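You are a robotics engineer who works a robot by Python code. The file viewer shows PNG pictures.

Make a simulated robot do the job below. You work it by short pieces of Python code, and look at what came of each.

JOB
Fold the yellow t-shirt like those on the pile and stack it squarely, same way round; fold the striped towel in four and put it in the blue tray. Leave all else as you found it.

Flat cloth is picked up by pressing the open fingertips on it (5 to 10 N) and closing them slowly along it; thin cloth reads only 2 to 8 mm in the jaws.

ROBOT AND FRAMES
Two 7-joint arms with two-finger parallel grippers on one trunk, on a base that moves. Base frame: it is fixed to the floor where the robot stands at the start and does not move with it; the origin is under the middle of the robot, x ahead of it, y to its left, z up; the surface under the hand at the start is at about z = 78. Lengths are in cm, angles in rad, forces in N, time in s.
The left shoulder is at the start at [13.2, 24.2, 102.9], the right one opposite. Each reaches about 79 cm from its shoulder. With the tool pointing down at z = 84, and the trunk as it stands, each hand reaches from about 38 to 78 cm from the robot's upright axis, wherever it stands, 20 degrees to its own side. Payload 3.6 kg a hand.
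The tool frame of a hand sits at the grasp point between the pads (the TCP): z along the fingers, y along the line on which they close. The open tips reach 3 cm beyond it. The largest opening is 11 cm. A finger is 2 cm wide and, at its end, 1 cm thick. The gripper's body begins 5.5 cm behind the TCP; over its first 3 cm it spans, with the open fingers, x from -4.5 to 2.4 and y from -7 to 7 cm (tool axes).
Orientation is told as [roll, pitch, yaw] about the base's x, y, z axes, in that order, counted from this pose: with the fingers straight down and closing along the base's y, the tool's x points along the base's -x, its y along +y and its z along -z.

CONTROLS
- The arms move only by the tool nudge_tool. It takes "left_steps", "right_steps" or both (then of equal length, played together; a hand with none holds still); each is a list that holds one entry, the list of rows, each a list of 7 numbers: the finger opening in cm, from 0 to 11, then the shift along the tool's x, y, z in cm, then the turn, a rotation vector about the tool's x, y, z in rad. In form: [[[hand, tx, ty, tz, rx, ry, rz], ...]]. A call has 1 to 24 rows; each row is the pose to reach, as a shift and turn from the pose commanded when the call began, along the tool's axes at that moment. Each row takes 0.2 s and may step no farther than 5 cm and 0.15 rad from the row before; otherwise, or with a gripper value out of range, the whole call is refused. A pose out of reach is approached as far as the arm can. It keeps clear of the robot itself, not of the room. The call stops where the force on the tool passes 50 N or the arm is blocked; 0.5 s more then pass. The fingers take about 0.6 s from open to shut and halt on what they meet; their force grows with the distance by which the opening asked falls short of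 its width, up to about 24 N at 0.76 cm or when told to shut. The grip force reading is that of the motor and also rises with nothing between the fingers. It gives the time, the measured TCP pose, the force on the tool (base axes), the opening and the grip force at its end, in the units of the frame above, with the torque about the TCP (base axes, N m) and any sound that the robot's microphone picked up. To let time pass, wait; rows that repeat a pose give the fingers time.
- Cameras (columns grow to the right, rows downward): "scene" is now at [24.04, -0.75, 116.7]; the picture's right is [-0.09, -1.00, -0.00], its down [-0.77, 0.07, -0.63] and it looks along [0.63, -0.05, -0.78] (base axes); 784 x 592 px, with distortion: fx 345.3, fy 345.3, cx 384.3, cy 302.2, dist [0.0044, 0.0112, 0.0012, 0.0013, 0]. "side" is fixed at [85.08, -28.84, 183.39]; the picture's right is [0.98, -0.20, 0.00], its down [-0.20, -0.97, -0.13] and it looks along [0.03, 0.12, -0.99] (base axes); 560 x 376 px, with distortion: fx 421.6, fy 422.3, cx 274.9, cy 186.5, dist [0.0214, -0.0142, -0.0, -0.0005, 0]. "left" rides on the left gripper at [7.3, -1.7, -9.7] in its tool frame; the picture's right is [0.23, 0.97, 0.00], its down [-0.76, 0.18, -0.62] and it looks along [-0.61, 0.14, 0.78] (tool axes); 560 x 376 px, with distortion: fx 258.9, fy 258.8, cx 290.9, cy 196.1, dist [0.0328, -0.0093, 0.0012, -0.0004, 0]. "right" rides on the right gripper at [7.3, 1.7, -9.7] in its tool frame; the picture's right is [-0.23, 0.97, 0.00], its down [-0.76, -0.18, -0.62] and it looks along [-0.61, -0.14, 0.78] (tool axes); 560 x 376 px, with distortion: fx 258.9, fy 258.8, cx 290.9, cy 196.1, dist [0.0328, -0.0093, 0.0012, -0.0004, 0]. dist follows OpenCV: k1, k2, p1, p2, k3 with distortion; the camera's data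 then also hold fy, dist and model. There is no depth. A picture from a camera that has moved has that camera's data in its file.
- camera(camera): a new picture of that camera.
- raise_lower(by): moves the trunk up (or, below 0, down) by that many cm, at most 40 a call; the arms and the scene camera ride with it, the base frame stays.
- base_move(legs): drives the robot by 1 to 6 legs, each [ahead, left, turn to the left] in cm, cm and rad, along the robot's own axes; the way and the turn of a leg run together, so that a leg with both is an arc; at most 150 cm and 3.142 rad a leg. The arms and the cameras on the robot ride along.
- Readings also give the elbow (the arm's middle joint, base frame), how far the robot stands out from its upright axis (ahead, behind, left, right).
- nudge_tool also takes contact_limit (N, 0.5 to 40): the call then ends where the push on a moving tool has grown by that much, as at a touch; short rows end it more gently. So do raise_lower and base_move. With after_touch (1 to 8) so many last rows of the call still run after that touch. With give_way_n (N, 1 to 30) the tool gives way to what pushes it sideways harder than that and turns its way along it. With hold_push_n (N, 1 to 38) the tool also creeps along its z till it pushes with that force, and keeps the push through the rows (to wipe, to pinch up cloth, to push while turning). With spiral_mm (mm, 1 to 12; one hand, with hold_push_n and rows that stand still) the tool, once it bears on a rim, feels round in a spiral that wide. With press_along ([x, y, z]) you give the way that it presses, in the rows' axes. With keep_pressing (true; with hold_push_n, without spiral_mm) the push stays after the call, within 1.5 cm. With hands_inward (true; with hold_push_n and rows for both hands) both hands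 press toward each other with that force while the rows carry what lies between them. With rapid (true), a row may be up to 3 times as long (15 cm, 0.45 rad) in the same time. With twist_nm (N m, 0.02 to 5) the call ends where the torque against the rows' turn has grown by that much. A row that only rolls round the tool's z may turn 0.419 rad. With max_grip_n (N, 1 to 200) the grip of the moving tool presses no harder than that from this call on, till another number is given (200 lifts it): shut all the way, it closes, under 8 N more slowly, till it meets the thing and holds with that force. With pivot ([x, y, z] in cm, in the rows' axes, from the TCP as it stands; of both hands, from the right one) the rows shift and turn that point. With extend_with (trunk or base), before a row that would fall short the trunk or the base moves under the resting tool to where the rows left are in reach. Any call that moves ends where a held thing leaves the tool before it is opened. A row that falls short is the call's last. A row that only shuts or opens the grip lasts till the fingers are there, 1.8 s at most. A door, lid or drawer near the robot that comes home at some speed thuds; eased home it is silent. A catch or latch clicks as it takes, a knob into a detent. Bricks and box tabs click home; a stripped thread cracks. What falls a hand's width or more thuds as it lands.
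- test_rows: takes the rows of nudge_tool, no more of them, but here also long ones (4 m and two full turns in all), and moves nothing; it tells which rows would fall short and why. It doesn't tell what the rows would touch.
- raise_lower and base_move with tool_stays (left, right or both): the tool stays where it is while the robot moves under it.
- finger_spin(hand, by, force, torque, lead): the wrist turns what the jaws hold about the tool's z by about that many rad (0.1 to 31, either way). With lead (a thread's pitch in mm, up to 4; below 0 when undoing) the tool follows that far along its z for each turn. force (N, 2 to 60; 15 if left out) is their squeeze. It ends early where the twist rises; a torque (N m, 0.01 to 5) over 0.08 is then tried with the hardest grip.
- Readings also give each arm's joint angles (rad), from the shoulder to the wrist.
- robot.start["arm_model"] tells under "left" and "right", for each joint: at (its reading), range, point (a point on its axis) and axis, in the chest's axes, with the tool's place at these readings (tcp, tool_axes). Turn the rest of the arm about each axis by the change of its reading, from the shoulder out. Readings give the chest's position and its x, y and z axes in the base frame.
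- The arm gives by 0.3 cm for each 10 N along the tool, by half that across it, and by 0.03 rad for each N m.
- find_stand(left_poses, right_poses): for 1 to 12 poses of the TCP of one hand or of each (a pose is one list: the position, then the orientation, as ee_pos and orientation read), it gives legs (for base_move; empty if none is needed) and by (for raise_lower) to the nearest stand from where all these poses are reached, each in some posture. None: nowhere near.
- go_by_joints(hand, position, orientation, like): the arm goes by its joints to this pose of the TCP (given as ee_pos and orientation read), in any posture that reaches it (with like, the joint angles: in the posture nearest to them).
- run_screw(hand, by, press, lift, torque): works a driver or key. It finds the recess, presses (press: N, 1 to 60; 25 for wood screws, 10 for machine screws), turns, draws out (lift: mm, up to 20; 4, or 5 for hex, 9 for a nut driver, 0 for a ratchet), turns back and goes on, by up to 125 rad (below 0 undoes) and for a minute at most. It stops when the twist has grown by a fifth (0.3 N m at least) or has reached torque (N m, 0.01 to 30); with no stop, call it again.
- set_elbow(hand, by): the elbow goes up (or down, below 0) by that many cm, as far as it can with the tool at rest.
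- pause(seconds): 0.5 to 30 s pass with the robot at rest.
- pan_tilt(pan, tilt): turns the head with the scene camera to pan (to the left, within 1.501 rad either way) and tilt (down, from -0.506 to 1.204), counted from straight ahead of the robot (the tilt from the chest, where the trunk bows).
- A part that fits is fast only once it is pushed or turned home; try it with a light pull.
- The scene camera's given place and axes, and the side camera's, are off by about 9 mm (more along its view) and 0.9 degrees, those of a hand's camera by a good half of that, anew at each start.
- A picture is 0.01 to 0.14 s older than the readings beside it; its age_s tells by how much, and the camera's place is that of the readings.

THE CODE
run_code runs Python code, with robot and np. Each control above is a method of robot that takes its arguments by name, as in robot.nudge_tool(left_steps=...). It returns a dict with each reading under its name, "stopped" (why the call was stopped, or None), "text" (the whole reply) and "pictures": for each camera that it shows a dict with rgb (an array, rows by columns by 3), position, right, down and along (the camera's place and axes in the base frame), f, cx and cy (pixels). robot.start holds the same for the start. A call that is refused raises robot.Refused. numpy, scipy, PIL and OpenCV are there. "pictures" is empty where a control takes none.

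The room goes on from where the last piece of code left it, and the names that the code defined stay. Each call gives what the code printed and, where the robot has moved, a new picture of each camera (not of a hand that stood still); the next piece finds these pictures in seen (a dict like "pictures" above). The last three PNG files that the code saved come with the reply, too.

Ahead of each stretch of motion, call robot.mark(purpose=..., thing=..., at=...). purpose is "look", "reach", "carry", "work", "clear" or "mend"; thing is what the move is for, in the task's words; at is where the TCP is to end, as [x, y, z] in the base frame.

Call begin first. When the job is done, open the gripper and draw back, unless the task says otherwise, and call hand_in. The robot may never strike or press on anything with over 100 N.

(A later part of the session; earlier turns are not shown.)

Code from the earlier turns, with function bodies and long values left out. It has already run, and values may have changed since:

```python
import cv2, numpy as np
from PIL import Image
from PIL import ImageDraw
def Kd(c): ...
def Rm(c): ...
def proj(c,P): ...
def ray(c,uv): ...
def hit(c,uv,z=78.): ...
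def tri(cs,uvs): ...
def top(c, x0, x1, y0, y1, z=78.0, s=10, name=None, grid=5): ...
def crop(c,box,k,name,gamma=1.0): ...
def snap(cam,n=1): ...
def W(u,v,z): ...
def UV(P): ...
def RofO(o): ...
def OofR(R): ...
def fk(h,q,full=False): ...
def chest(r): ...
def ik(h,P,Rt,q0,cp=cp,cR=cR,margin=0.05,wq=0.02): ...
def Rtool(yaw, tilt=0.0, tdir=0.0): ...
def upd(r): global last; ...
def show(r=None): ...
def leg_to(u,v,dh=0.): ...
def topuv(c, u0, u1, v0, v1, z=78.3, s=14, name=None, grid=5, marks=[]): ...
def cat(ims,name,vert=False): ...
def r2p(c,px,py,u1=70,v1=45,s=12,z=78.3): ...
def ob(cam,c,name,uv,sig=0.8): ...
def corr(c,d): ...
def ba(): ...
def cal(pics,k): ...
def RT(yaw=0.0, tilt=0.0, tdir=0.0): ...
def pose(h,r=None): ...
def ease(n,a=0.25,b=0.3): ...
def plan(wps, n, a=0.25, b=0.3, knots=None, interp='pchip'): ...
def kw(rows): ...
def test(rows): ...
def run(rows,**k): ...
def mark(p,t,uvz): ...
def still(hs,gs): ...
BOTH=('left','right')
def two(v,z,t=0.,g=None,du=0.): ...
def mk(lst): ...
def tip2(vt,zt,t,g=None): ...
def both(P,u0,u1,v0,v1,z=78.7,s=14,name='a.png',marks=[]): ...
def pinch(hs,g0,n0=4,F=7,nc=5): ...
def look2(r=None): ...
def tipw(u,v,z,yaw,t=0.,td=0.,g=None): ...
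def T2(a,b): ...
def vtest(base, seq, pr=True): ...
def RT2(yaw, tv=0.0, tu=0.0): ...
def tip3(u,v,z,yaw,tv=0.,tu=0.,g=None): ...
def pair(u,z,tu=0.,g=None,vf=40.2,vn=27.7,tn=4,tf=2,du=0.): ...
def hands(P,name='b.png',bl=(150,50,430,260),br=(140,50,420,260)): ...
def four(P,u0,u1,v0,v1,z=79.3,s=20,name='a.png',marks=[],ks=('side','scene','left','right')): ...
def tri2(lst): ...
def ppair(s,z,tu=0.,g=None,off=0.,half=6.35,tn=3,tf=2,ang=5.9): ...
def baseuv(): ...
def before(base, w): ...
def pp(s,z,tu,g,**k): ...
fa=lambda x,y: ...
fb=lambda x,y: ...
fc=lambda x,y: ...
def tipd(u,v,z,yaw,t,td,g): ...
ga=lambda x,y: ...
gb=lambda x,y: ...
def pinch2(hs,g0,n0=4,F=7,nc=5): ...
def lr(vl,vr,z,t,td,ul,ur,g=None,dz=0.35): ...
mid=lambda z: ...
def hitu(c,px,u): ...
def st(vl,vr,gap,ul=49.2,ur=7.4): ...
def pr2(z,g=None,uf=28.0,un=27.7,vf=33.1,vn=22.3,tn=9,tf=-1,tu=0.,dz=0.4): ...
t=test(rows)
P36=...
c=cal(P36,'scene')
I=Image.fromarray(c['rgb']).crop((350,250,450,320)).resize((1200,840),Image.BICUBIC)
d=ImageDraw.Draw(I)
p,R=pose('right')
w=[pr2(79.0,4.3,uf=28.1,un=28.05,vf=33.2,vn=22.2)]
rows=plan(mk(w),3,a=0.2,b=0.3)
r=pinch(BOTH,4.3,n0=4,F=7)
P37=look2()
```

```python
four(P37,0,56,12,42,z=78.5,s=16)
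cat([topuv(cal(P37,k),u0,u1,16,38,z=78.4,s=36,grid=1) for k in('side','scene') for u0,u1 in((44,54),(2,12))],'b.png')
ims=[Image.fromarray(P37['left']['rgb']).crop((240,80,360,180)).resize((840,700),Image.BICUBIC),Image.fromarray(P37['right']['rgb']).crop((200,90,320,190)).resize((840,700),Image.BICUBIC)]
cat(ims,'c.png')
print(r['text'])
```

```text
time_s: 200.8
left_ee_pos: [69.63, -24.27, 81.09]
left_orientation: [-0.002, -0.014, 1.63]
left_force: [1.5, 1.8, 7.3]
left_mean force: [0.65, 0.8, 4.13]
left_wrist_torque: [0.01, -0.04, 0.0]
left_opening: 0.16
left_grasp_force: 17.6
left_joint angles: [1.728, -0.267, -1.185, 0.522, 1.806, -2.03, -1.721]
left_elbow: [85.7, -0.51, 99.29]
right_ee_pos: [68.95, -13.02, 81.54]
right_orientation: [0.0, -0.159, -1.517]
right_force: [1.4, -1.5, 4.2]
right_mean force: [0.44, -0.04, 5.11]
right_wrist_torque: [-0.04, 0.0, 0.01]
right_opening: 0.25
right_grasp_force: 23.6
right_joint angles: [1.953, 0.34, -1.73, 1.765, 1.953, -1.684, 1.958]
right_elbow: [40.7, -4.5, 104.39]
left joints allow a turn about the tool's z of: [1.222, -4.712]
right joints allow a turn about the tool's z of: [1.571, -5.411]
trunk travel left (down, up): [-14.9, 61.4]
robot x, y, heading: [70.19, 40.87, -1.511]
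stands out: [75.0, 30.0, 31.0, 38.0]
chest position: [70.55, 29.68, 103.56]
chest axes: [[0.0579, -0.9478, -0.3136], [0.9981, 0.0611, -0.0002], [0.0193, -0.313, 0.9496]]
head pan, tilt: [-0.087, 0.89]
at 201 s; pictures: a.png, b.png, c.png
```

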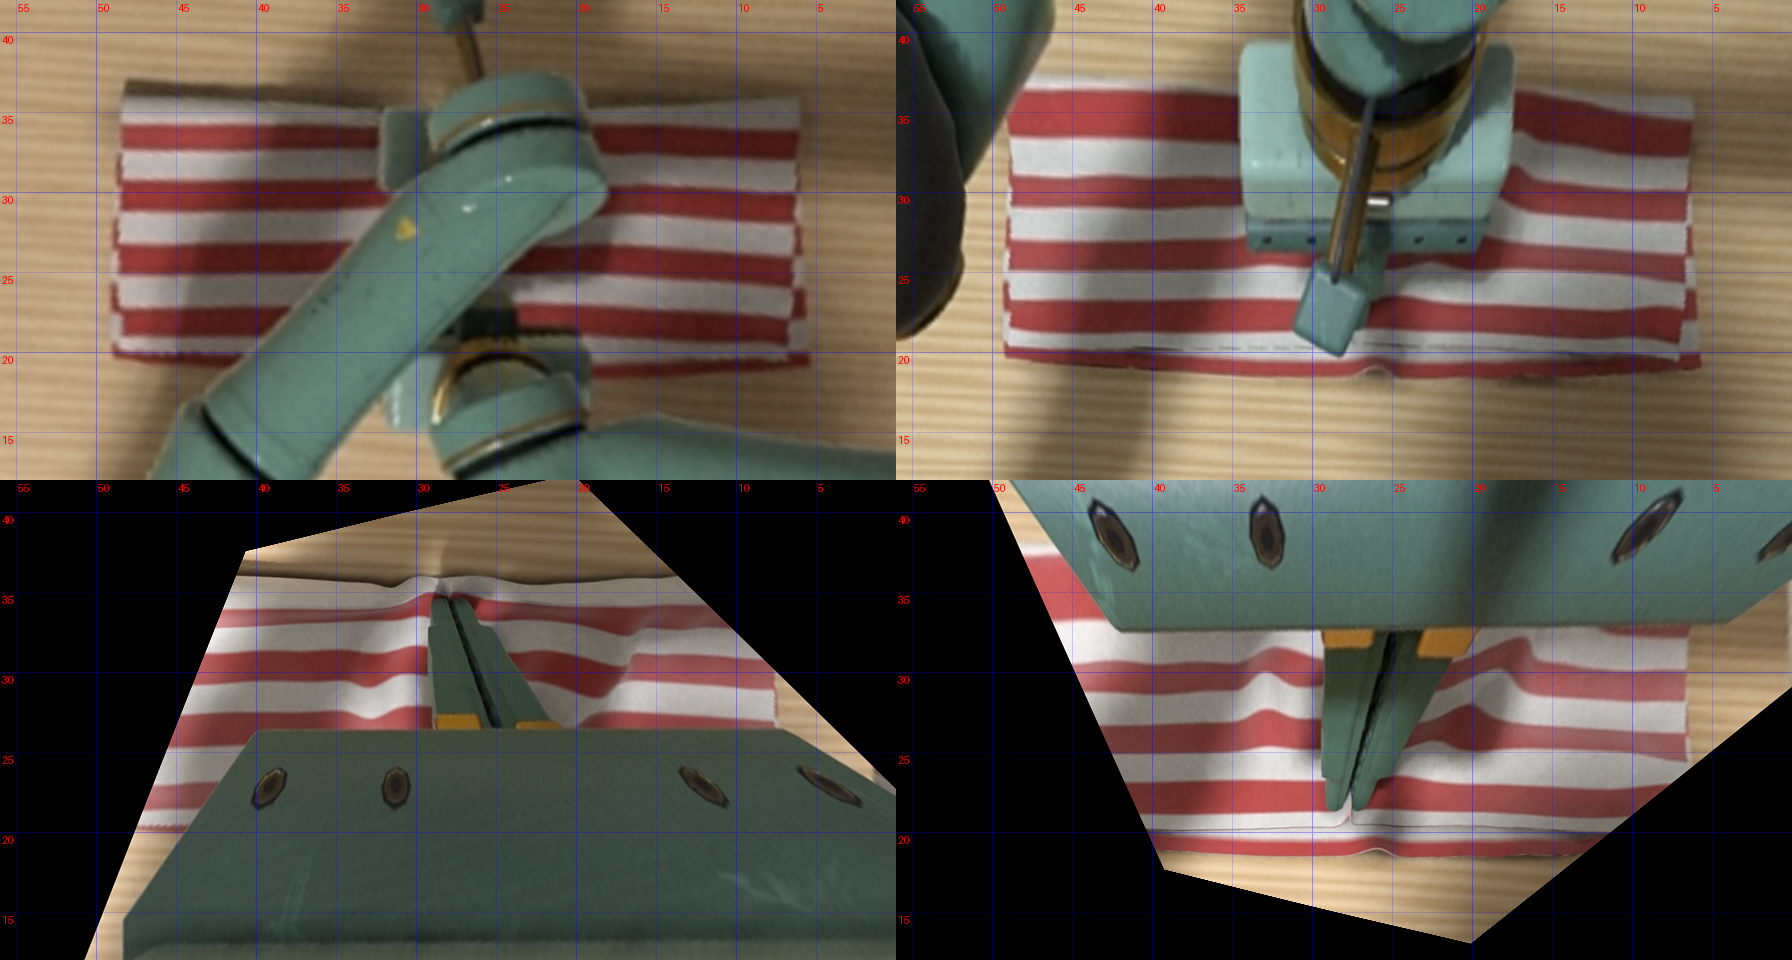

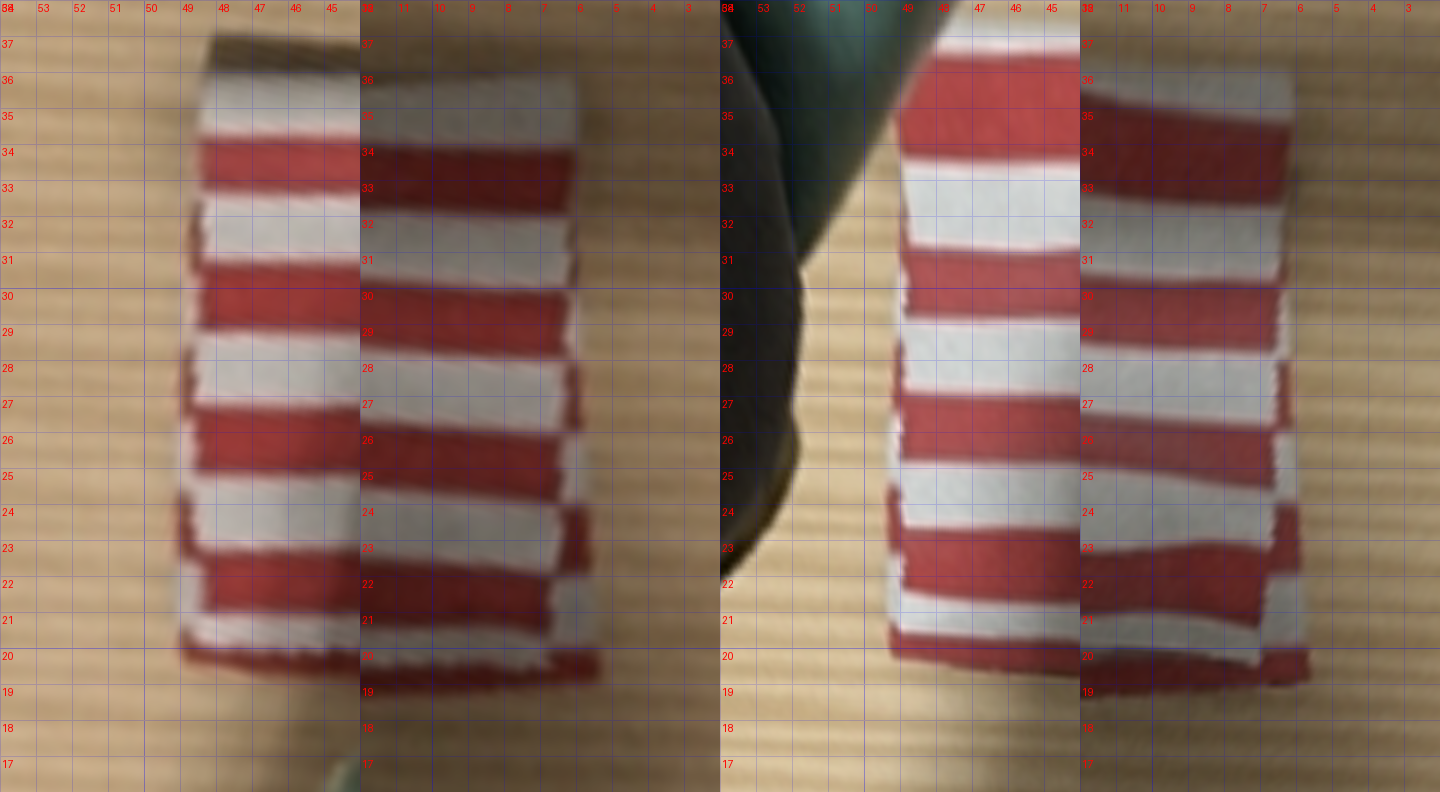

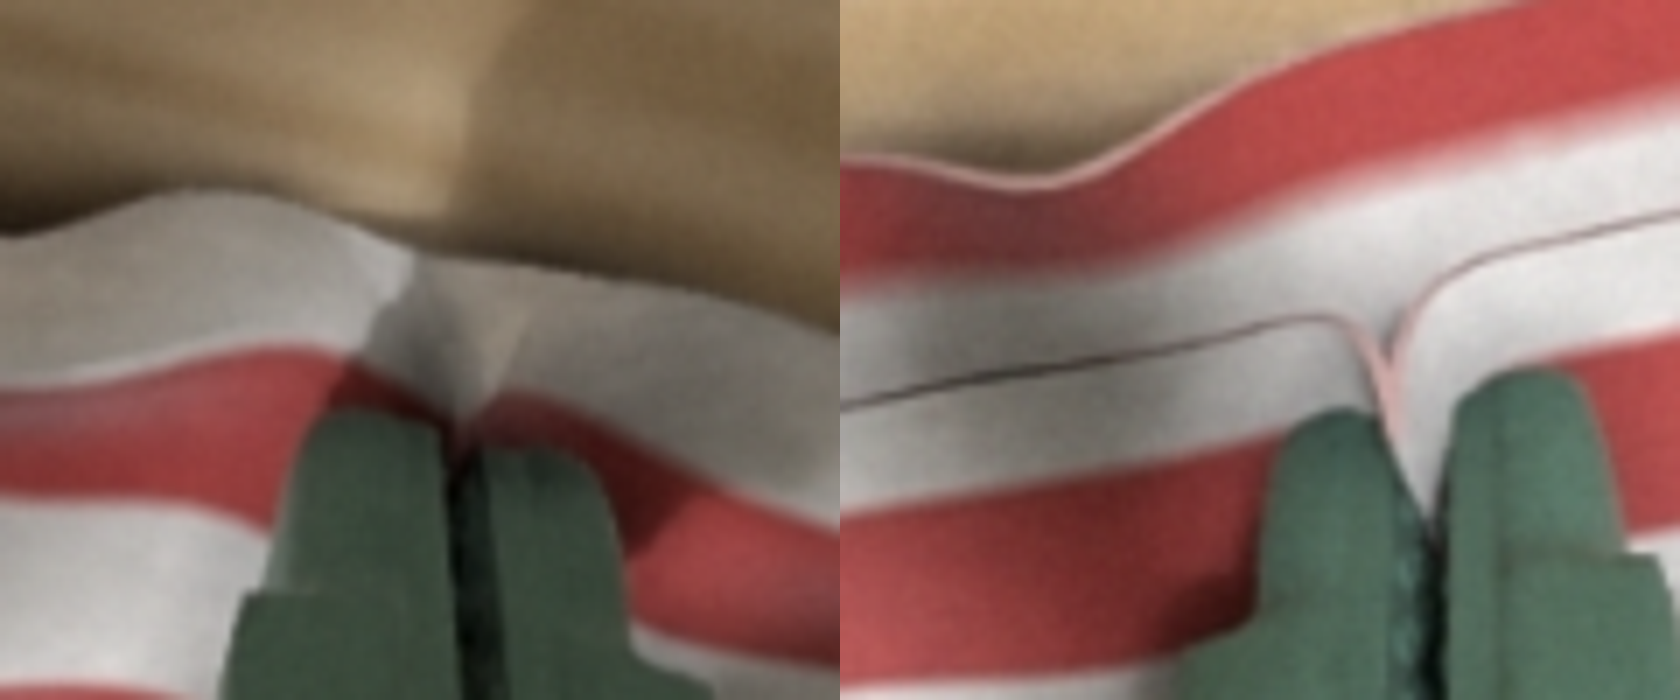

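```python
w=[tip3(28.05,22.3,79.2,0,8.5,0,2.0),tip3(28.0,21.5,79.8,0,7,0,4.2),tip3(27.85,20.2,79.6,0,5.5,0,4.2),tip3(27.85,20.1,79.1,0,5.5,0,4.2)]
rows=plan({'right':w},7,a=0.1,b=0.2,knots=[0,0.25,0.5,0.8,1])
t=test(rows)
if 'every' in t:
    mark('mend','striped towel',w[-1][0])
    run(rows); show()
    P38=look2()
    cat([Image.fromarray(P38['right']['rgb']).crop((170,70,390,220)).resize((1100,750),Image.BICUBIC),topuv(cal(P38,'right'),20,36,14,30,z=78.4,s=46,grid=1)],'c.png')
```

```text
every row is in reach
["right joints allow a turn about the tool's z of: [1.745, -5.411]"]
t 203.1 stopped: None
  left uvz [28.13 33.18 81.08] o [-0.001, -0.011, 1.632] F [0.8, -0.2, 8.4] open 0.16 grip 17.8 q [1.726, -0.262, -1.185, 0.536, 1.806, -2.032, -1.714] elb [46. 10. 99.]
  right uvz [27.81 19.84 81.8 ] o [-0.002, -0.094, -1.512] F [0.3, 0.3, -0.2] open 4.26 grip 0.1 q [1.969, 0.354, -1.735, 1.806, 2.032, -1.695, 1.974] elb [ -0.  12. 105.]
  base uv [ 32.3 -31.8] hd 0.005 out [75.0, 30.0, 31.0, 38.0]
at 203 s; pictures: scene, right, side, c.png
```

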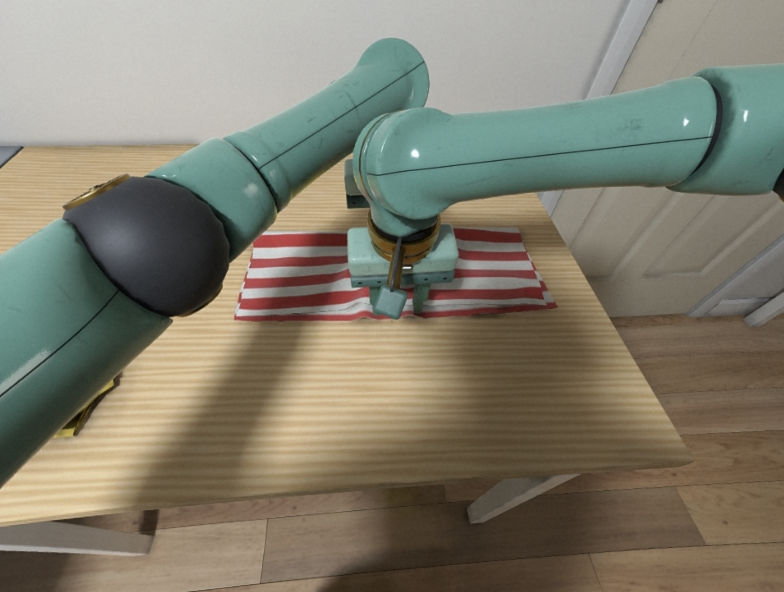

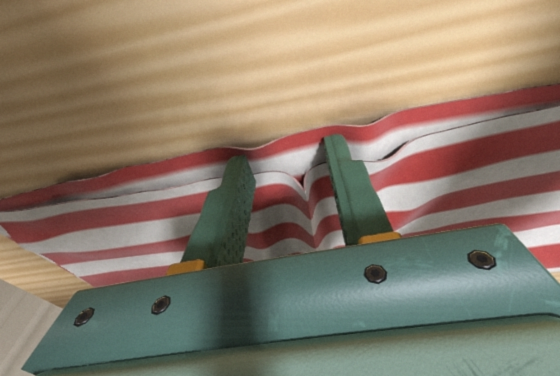

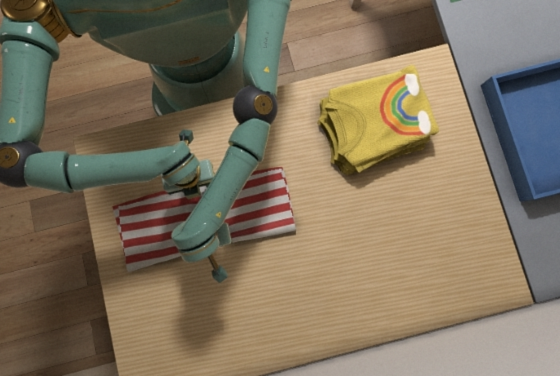

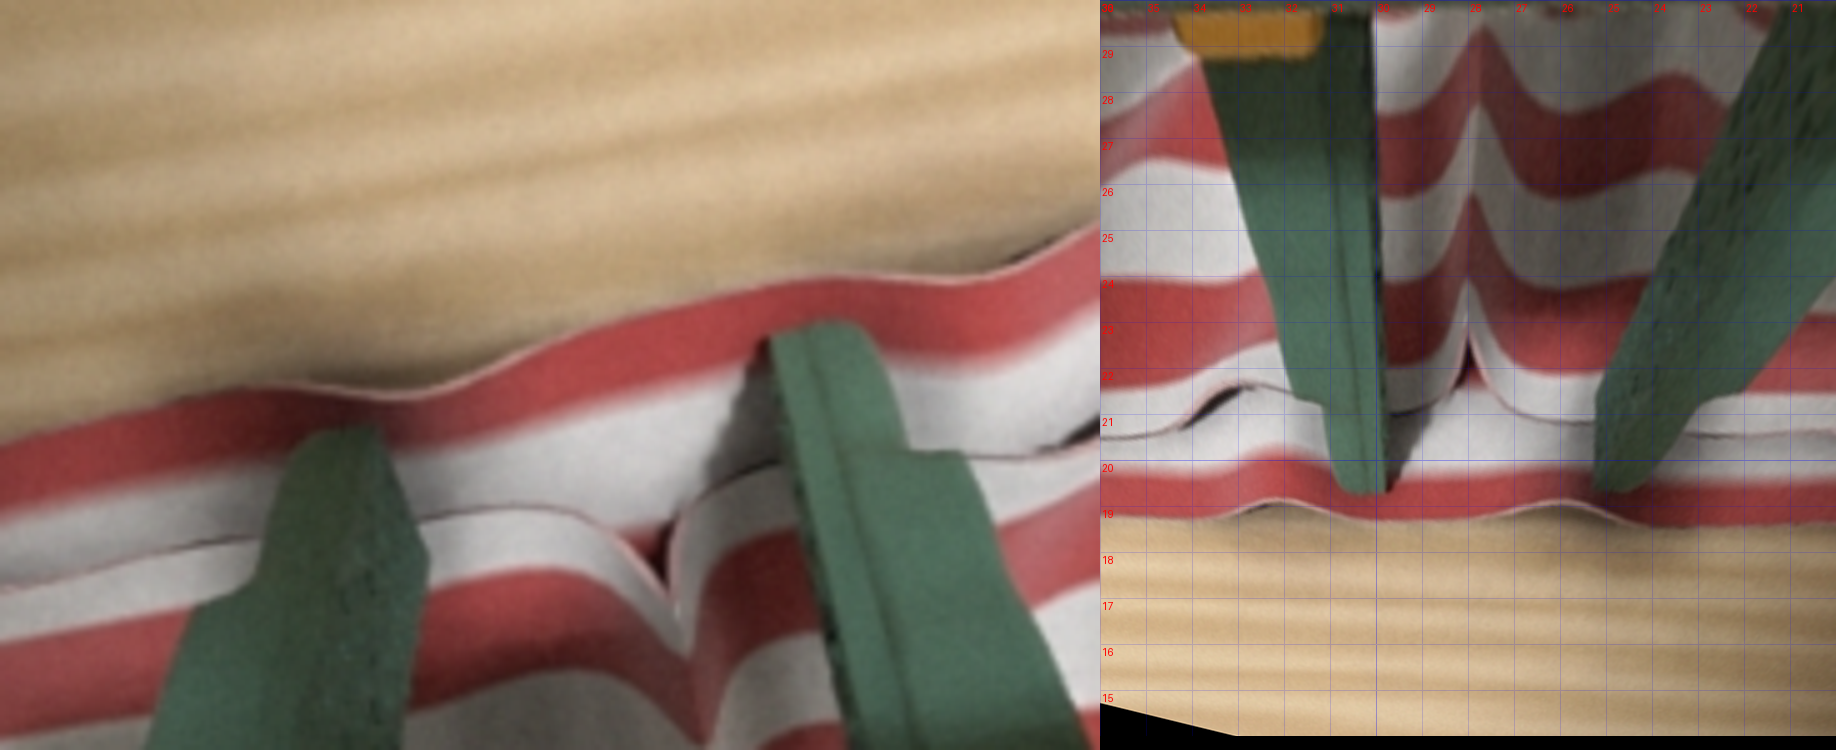

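```python
mark('mend','striped towel',tip3(27.85,20.1,78.5,0,5.5,0)[0])
r=pinch2(['right'],4.2,n0=4,F=8); show()
P39=look2()
cat([Image.fromarray(P39['right']['rgb']).crop((170,70,390,220)).resize((1100,750),Image.BICUBIC),topuv(cal(P39,'right'),20,36,14,30,z=78.4,s=46,grid=1)],'c.png')
both(P39,0,56,12,42,z=78.5,s=16)
```

```text
["right joints allow a turn about the tool's z of: [1.571, -5.411]"]
t 206.3 stopped: None
  left uvz [28.13 33.17 81.08] o [-0.001, -0.011, 1.632] F [0.7, -0.7, 8.0] open 0.16 grip 17.2 q [1.726, -0.262, -1.185, 0.536, 1.806, -2.03, -1.714] elb [46. 10. 99.]
  right uvz [27.82 19.88 81.43] o [-0.005, -0.1, -1.51] F [-1.0, -0.9, 7.9] open 0.37 grip 16.0 q [1.963, 0.353, -1.74, 1.805, 2.018, -1.689, 1.974] elb [ -0.  12. 105.]
  base uv [ 32.3 -31.8] hd 0.005 out [75.0, 30.0, 31.0, 38.0]
at 206 s; pictures: scene, right, side, c.png, a.png
```

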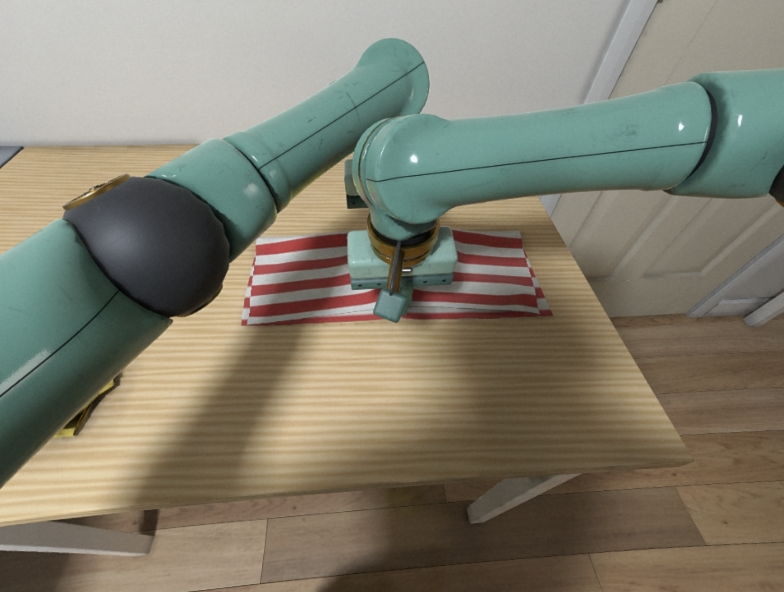

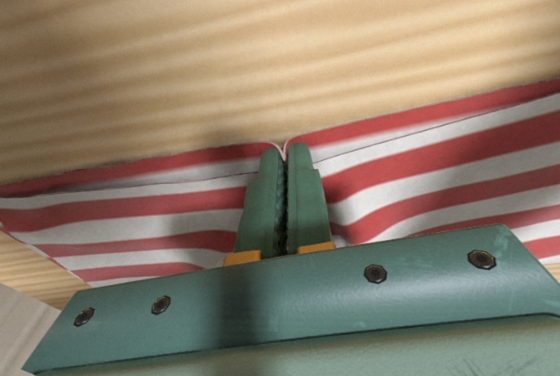

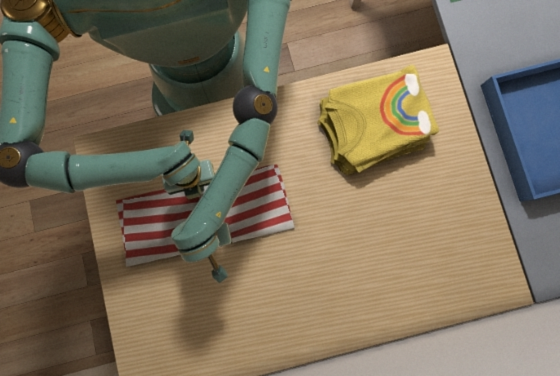

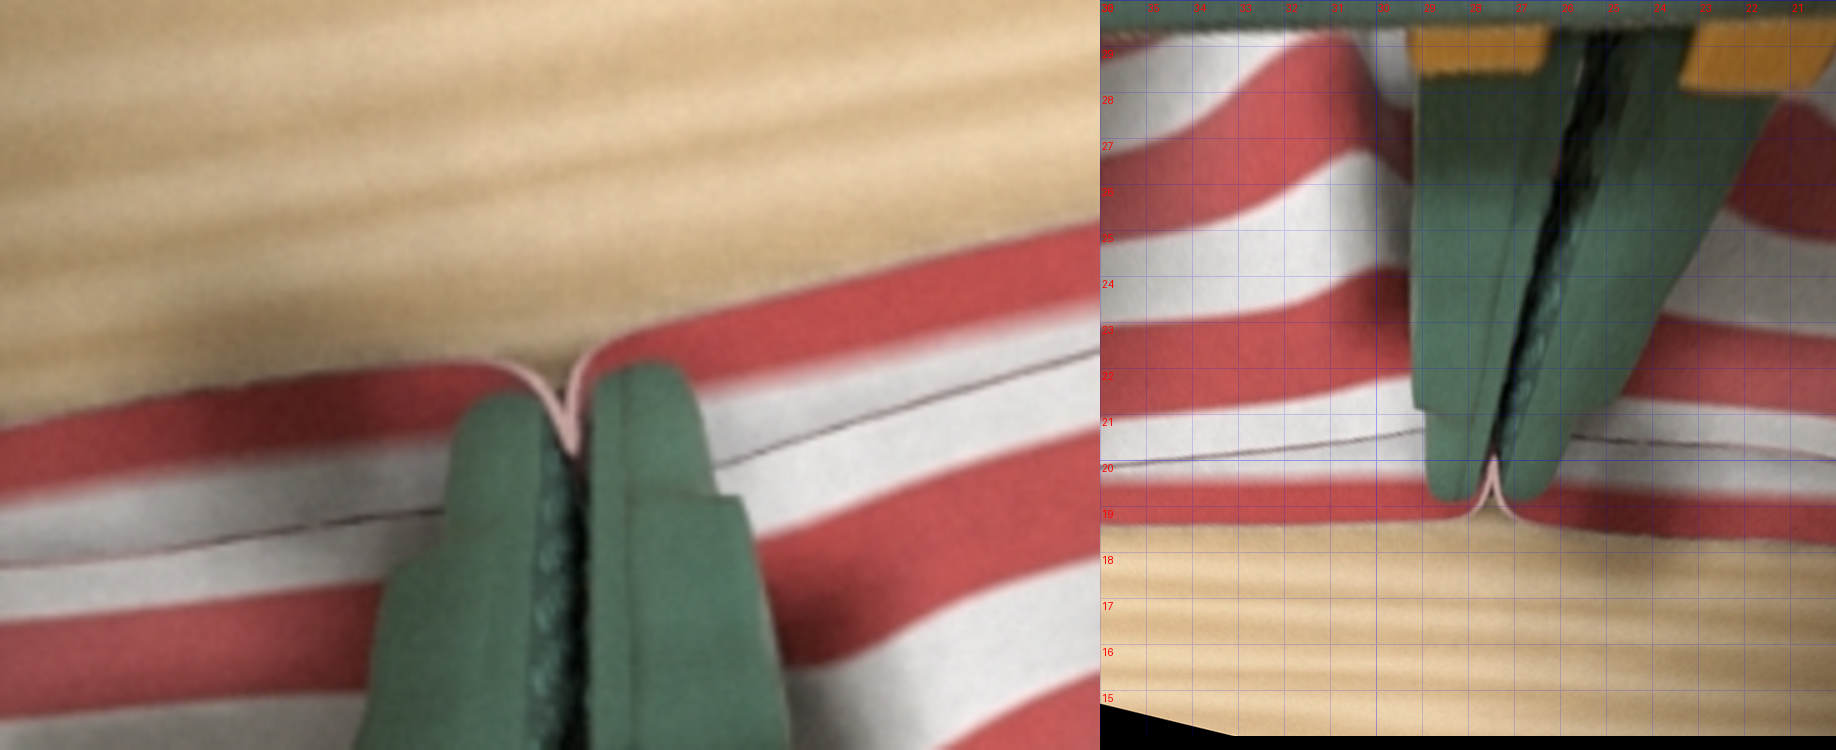

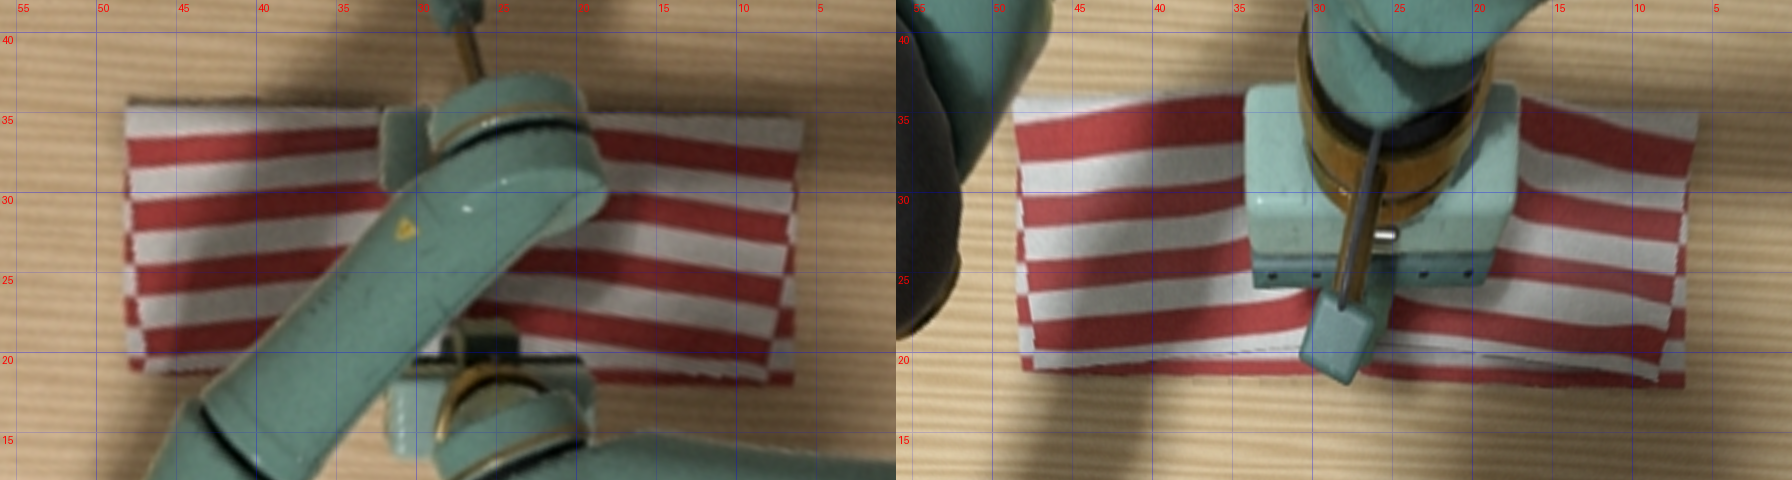

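```python
def pv(z,dv=0.,tn=5.5,tf=-1,u=28.0,g=0): return tip3(u+0.12,33.15+dv,z,-180,tf,0,g),tip3(u-0.17,20.2+dv,z+0.3,0,tn,0,g)
w=[pv(84),pv(94,0,8,2),pv(102.5,-1,12,7)]
rows=plan(mk(w),14,a=0.3,b=0.35)
t=test(rows)
if 'every' in t:
    mark('work','fold the striped towel in four',w[-1][0][0])
    run(rows); show()
    P40=look2()
    Image.fromarray(P40['scene']['rgb']).crop((250,0,560,340)).resize((1240,1360),Image.BICUBIC).save('a.png')
    cat([Image.fromarray(P40[k]['rgb']).resize((1120,752),Image.BICUBIC) for k in BOTH],'b.png',vert=True)
```

```text
every row is in reach
["left joints allow a turn about the tool's z of: [1.571, -4.712]", "right joints allow a turn about the tool's z of: [0.698, -3.316]"]
t 210.0 stopped: None
  left uvz [ 28.12  32.03 105.18] o [0.002, 0.114, 1.623] F [0.2, 0.1, -0.2] open 0.16 grip 17.8 q [2.182, -0.346, -0.949, 0.382, 2.082, -2.494, -1.477] elb [ 44.   8. 113.]
  right uvz [ 27.71  18.64 105.37] o [0.003, -0.204, -1.52] F [0.1, 0.1, -0.2] open 0.37 grip 15.2 q [2.487, 0.346, -1.613, 1.695, 2.597, -1.976, 2.009] elb [  0.   7. 120.]
  base uv [ 32.3 -31.8] hd 0.005 out [73.0, 30.0, 31.0, 38.0]
at 211 s; pictures: scene, right, left, side, a.png, b.png
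```

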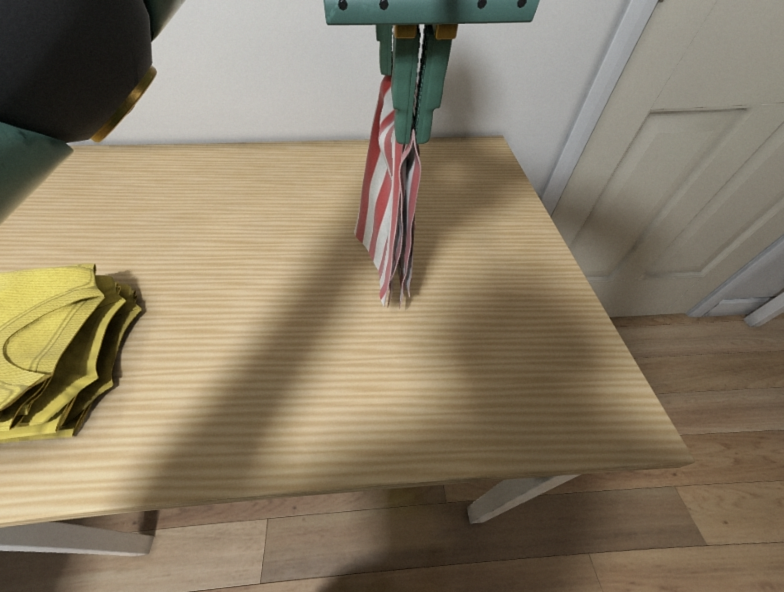

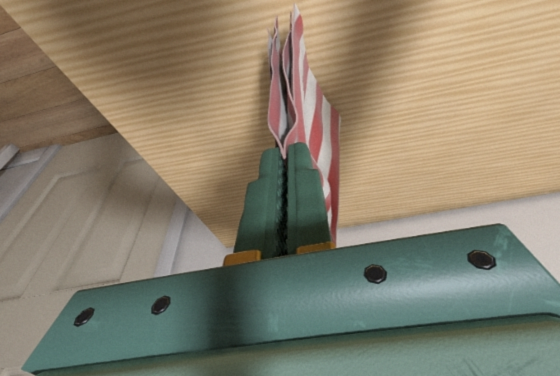

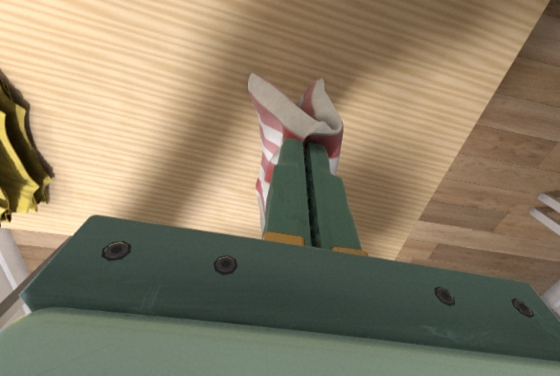

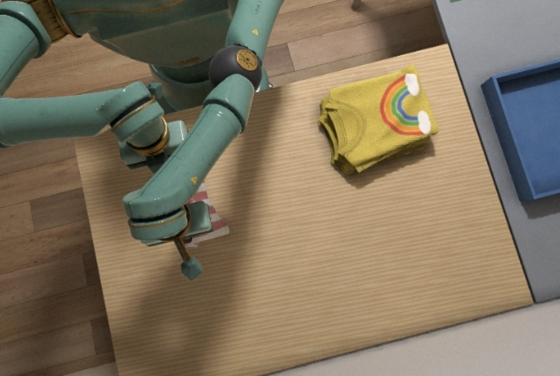

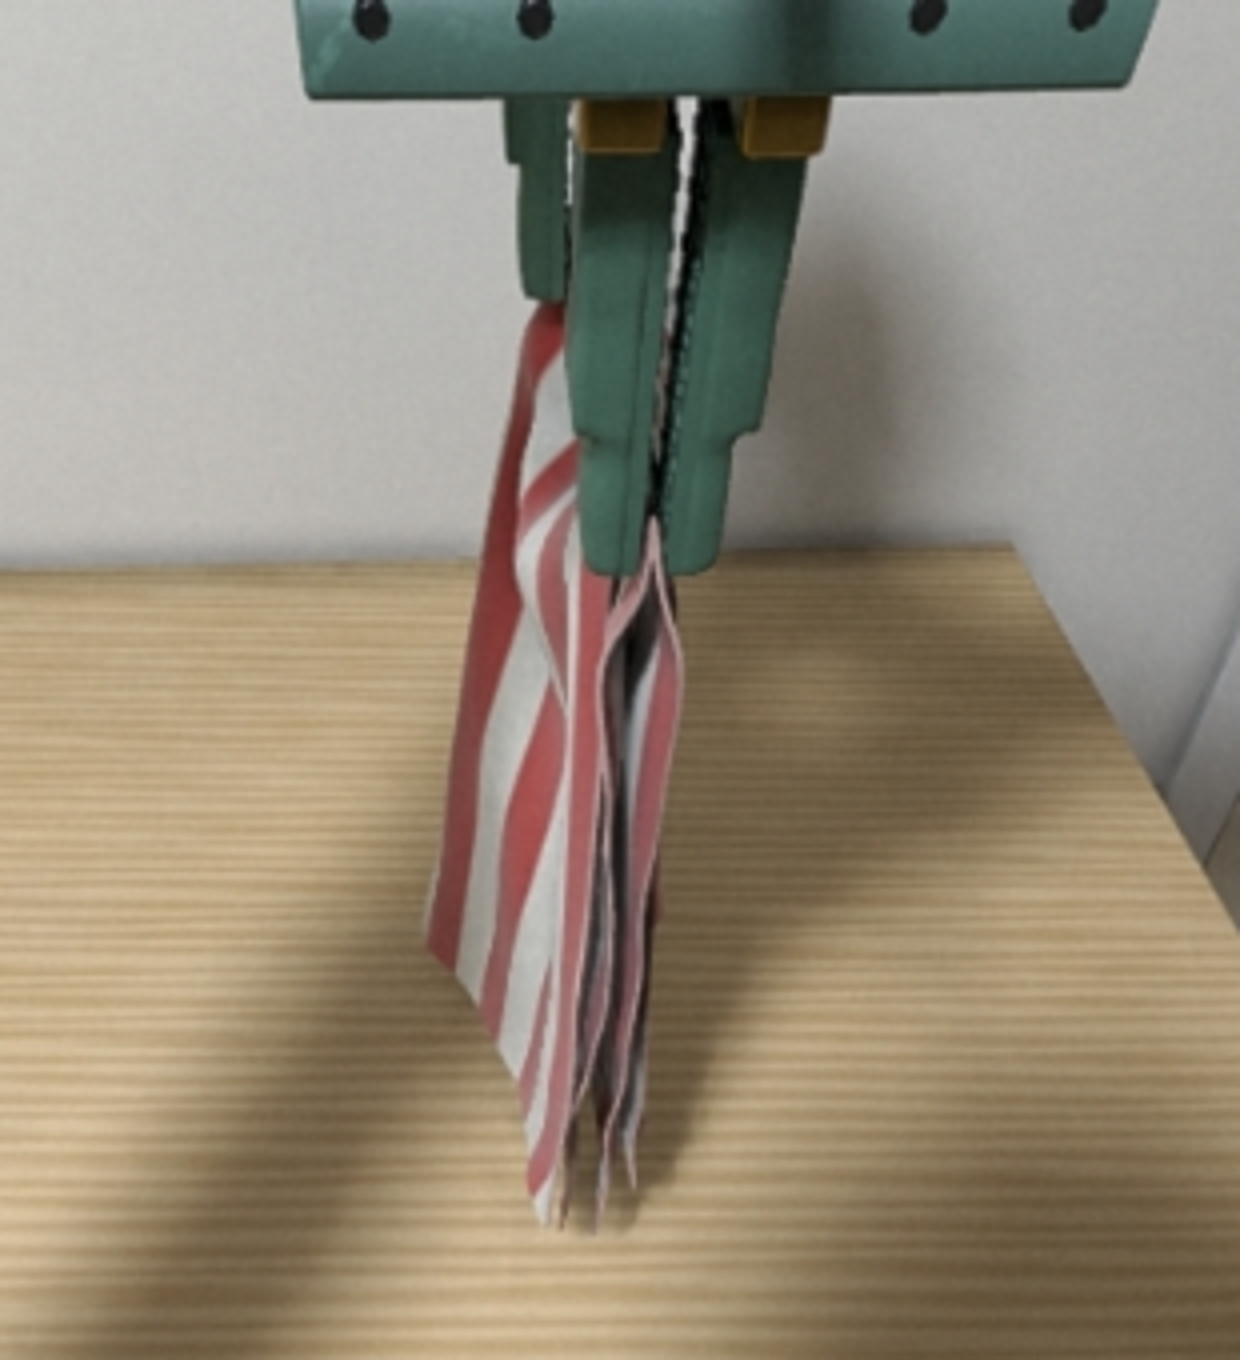

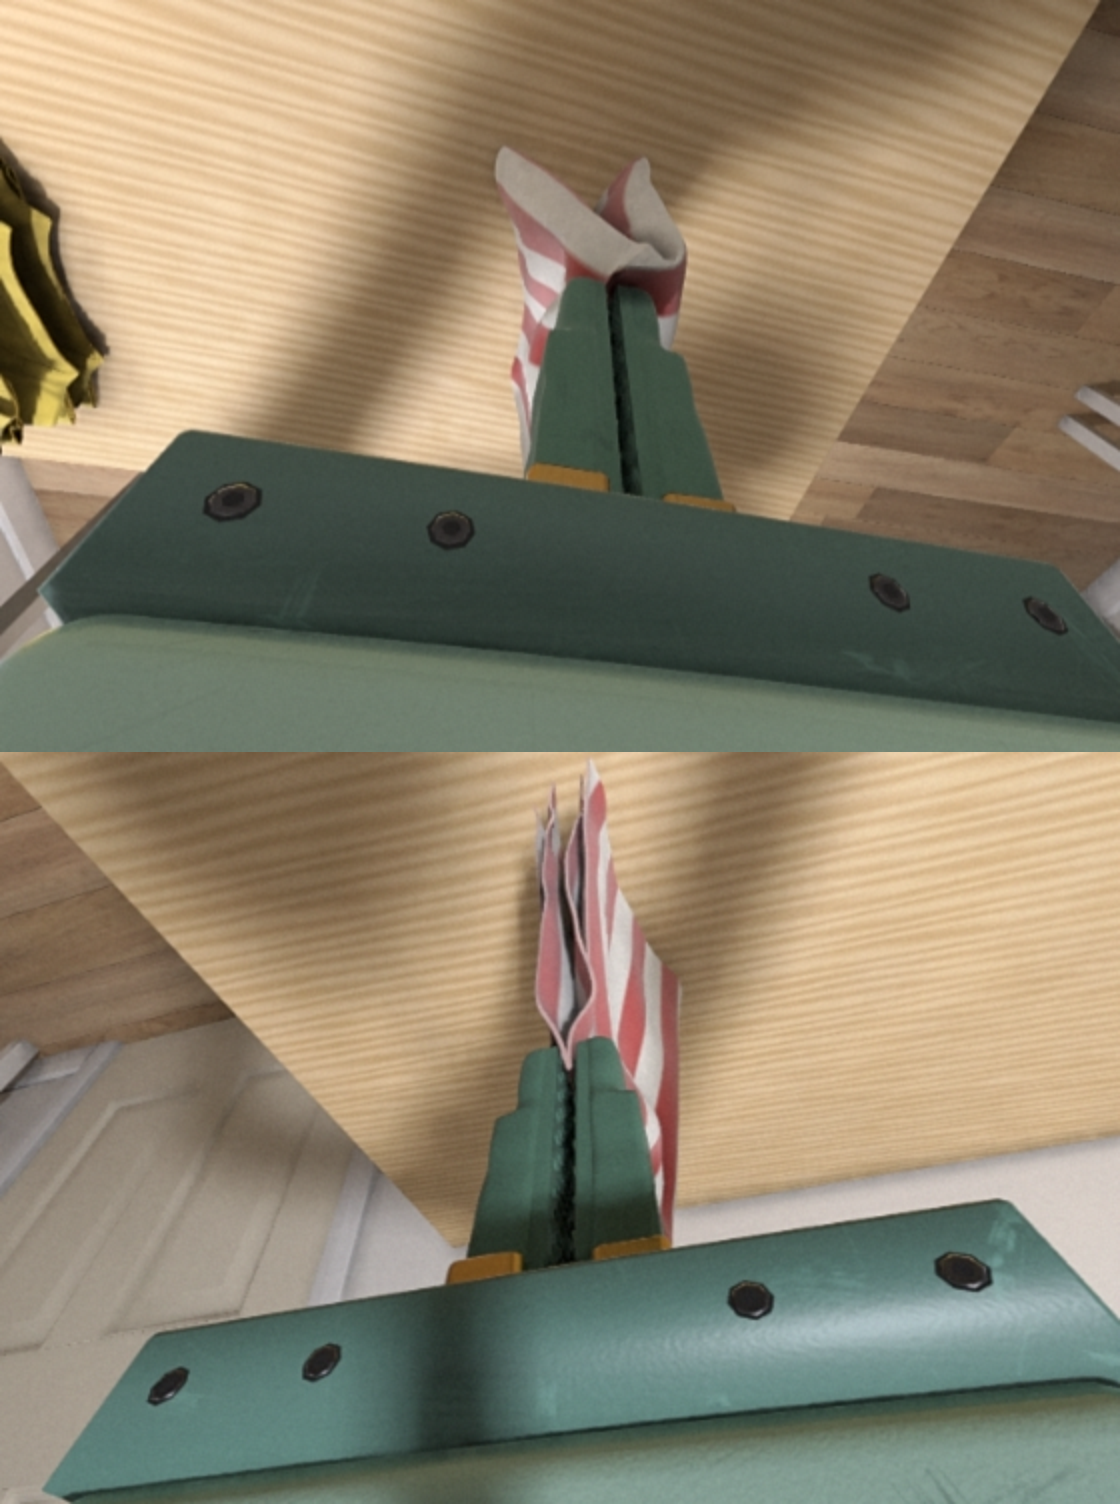

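```python
S,L_,R_,D_=[cal(P40,k) for k in('scene','left','right','side')]
print('far +u',tri2([(S,(356.5,235)),(L_,(252,74)),(R_,(340,116))]))
print('near +u outer',tri2([(S,(386,306)),(R_,(295.5,4))]))
print('near -u inner',tri2([(S,(399.5,307.5)),(R_,(277,16))]))
print('near -u outer',tri2([(S,(408.5,297)),(R_,(268.5,29))]))
print('far -u',UV(hit(L_,np.array([[322,79.]]),81.5)).round(2))
def pu(v,z,t,uc=115.5,g=0,rot=0.,half=6.5,ti=3):
    a=np.radians(rot); du,dv=half*np.cos(a),-half*np.sin(a)
    return tip3(uc+du,v+dv,z,-90+rot,t,-ti,g),tip3(uc-du,v-dv,z+0.3,90+rot,t,ti,g)
for uc in(114.5,):
  for hd in(15,22,30,38):
    B=(75.5,-26.5,hd)
    print('alpha',end=' '); vtest(B,mk([pu(20,110,40,uc),pu(32,108,40,uc),pu(42,104,45,uc),pu(36,99,35,uc),pu(28,91,25,uc),pu(19,80.5,12,uc)]))
    print('beta',end=' '); vtest(B,mk([pu(8,108,40,uc),pu(16,102,30,uc),pu(25,92,15,uc),pu(32,83,8,uc),pu(36,80.5,5,uc)]))
```

```text
far +u (array([32.84, 32.91, 80.31]), array([0.41, 0.15, 0.5 ]))
near +u outer (array([29.48, 16.97, 83.47]), array([0.18, 0.18]))
near -u inner (array([27.55, 17.97, 81.67]), array([0.04, 0.04]))
near -u outer (array([26.48, 18.46, 83.06]), array([0.06, 0.06]))
far -u [[24.35 34.54 81.5 ]]
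alpha (75.5, -26.5, 15) right hand would fall short: row 1, 2, 3, 4, 5, 6 (row 1: joint 2 at its end (1 is at the shoulder); short by 4.7 cm and 0.262 rad; no clear posture reaches the last pose from here; it does with the base 7.1 cm ahead and 7.1 to the left; it does with the tool turned by [0.14, -0.209, 0.052] rad about the base axes; with extend_with the robot looks for a place from which the rows are in reach)
beta (75.5, -26.5, 15) right hand would fall short: row 1, 2, 3, 4, 5 (row 1: joint 2 at its end (1 is at the shoulder); short by 6.8 cm and 0.314 rad; no clear posture reaches the last pose from here; it does with the base 20.0 cm ahead and 0.0 to the left; with extend_with the robot looks for a place from which the rows are in reach)
alpha (75.5, -26.5, 22) right hand would fall short: row 3 (row 3: joint 2 at its end (1 is at the shoulder); short by 3.6 cm and 0.035 rad; another posture of the arm reaches the last pose; with extend_with the robot looks for a place from which the rows are in reach)
beta (75.5, -26.5, 22) left hand would fall short: row 5 (row 5: the arm is stretched; short by 0.5 cm and 0.0 rad; the last pose is in reach with the trunk moved by -5.0 cm; with extend_with the robot looks for a place from which the rows are in reach)
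right hand would fall short: row 1, 2, 5 (row 1: joint 2 at its end (1 is at the shoulder); short by 2.5 cm and 0.122 rad; no clear posture reaches the last pose from here; it does with the
alpha (75.5, -26.5, 30) every row is in reach
beta (75.5, -26.5, 30) left hand would fall short: row 5 (row 5: the arm is stretched; short by 3.8 cm and 0.035 rad; the last pose is in reach with the trunk moved by -10.0 cm; with extend_with the robot looks for a place from which the rows are in reach)
alpha (75.5, -26.5, 38) left hand would fall short: row 3, 4 (row 3: the arm is stretched; short by 4.0 cm and 0.035 rad; another posture of the arm reaches the last pose; with extend_with the robot looks for a place from which the rows are in reach)
beta (75.5, -26.5, 38) left hand would fall short: row 4, 5 (row 4: the arm is stretched; short by 3.5 cm and 0.035 rad; no clear posture reaches the last pose from here; it does with the base 10.0 cm ahead and 0.0 to the left and the trunk moved by -15.0; with extend_with the robot looks for a place from which the rows are in reach)
at 211 s; pictures: scene, side
```

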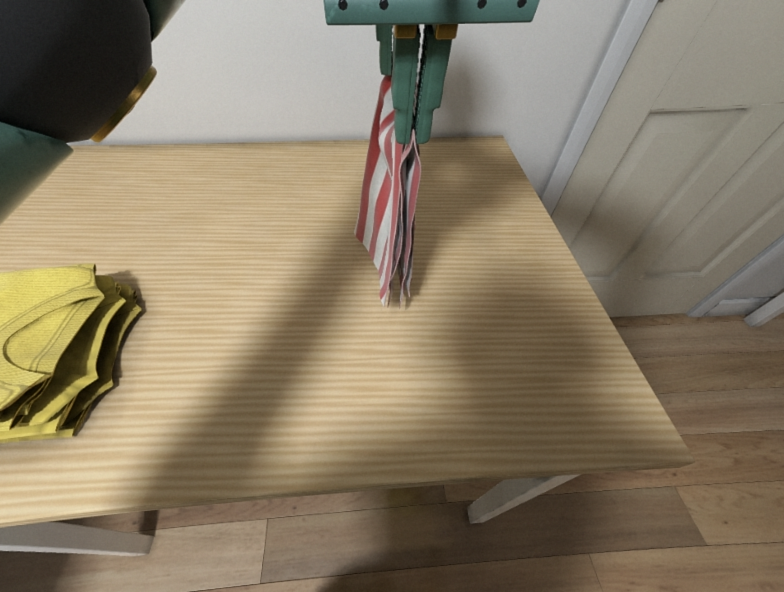

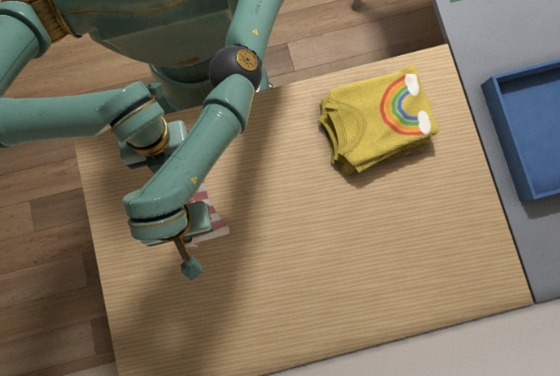

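```python
def pu(v,z,t,tu=8,uc=114.5,g=0,rot=0.,half=6.5):
    a=np.radians(rot); du,dv=half*np.cos(a),-half*np.sin(a)
    return tip3(uc+du,v+dv,z,-90+rot,t,tu-1,g),tip3(uc-du,v-dv,z+0.3,90+rot,t,tu+5.5,g)
import re
def short(t): return ' | '.join(re.findall(r'(\w+ hand would fall short: row [\d, ]+ \(row \d+: [^;]*; short by [\d.]+ cm)',t)) or t[:30]
for hd in(20,23,26,29):
  for tu in(8,14):
    for tf in(0,6,12):
        B=(76.5,-25.7,hd)
        seq=mk([pu(6,110,30,tu),pu(9,102,25,tu),pu(18,99.2,20,tu),pu(26.5,91,14,tu),pu(33,83.5,tf+2,tu),pu(36.5,81.8,tf,tu),pu(38,81.5,tf,tu)])
        print(hd,tu,tf,short(vtest(B,seq,pr=False)))
```

```text
20 8 0 left hand would fall short: row 7 (row 7: the arm is stretched; short by 1.2 cm | right hand would fall short: row 6, 7 (row 6: joint 2 at its end (1 is at the shoulder); short by 1.0 cm
20 8 6 every row is in reach
20 8 12 every row is in reach
20 14 0 left hand would fall short: row 7 (row 7: the arm is stretched; short by 0.6 cm
20 14 6 every row is in reach
20 14 12 every row is in reach
23 8 0 left hand would fall short: row 6, 7 (row 6: the arm is stretched; short by 0.9 cm | right hand would fall short: row 7 (row 7: the arm is stretched; short by 0.5 cm
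23 8 6 every row is in reach
23 8 12 every row is in reach
23 14 0 left hand would fall short: row 6, 7 (row 6: the arm is stretched; short by 0.4 cm
23 14 6 every row is in reach
23 14 12 every row is in reach
26 8 0 left hand would fall short: row 6, 7 (row 6: the arm is stretched; short by 2.2 cm
26 8 6 left hand would fall short: row 7 (row 7: the arm is stretched; short by 1.6 cm
26 8 12 every row is in reach
26 14 0 left hand would fall short: row 6, 7 (row 6: the arm is stretched; short by 1.8 cm
26 14 6 left hand would fall short: row 7 (row 7: the arm is stretched; short by 1.1 cm
26 14 12 every row is in reach
29 8 0 left hand would fall short: row 6, 7 (row 6: the arm is stretched; short by 3.6 cm
29 8 6 left hand would fall short: row 6, 7 (row 6: the arm is stretched; short by 1.4 cm
29 8 12 left hand would fall short: row 7 (row 7: the arm is stretched; short by 0.7 cm
29 14 0 left hand would fall short: row 6, 7 (row 6: the arm is stretched; short by 3.1 cm
29 14 6 left hand would fall short: row 6, 7 (row 6: the arm is stretched; short by 0.9 cm
29 14 12 every row is in reach
at 211 s; pictures: scene, side
```

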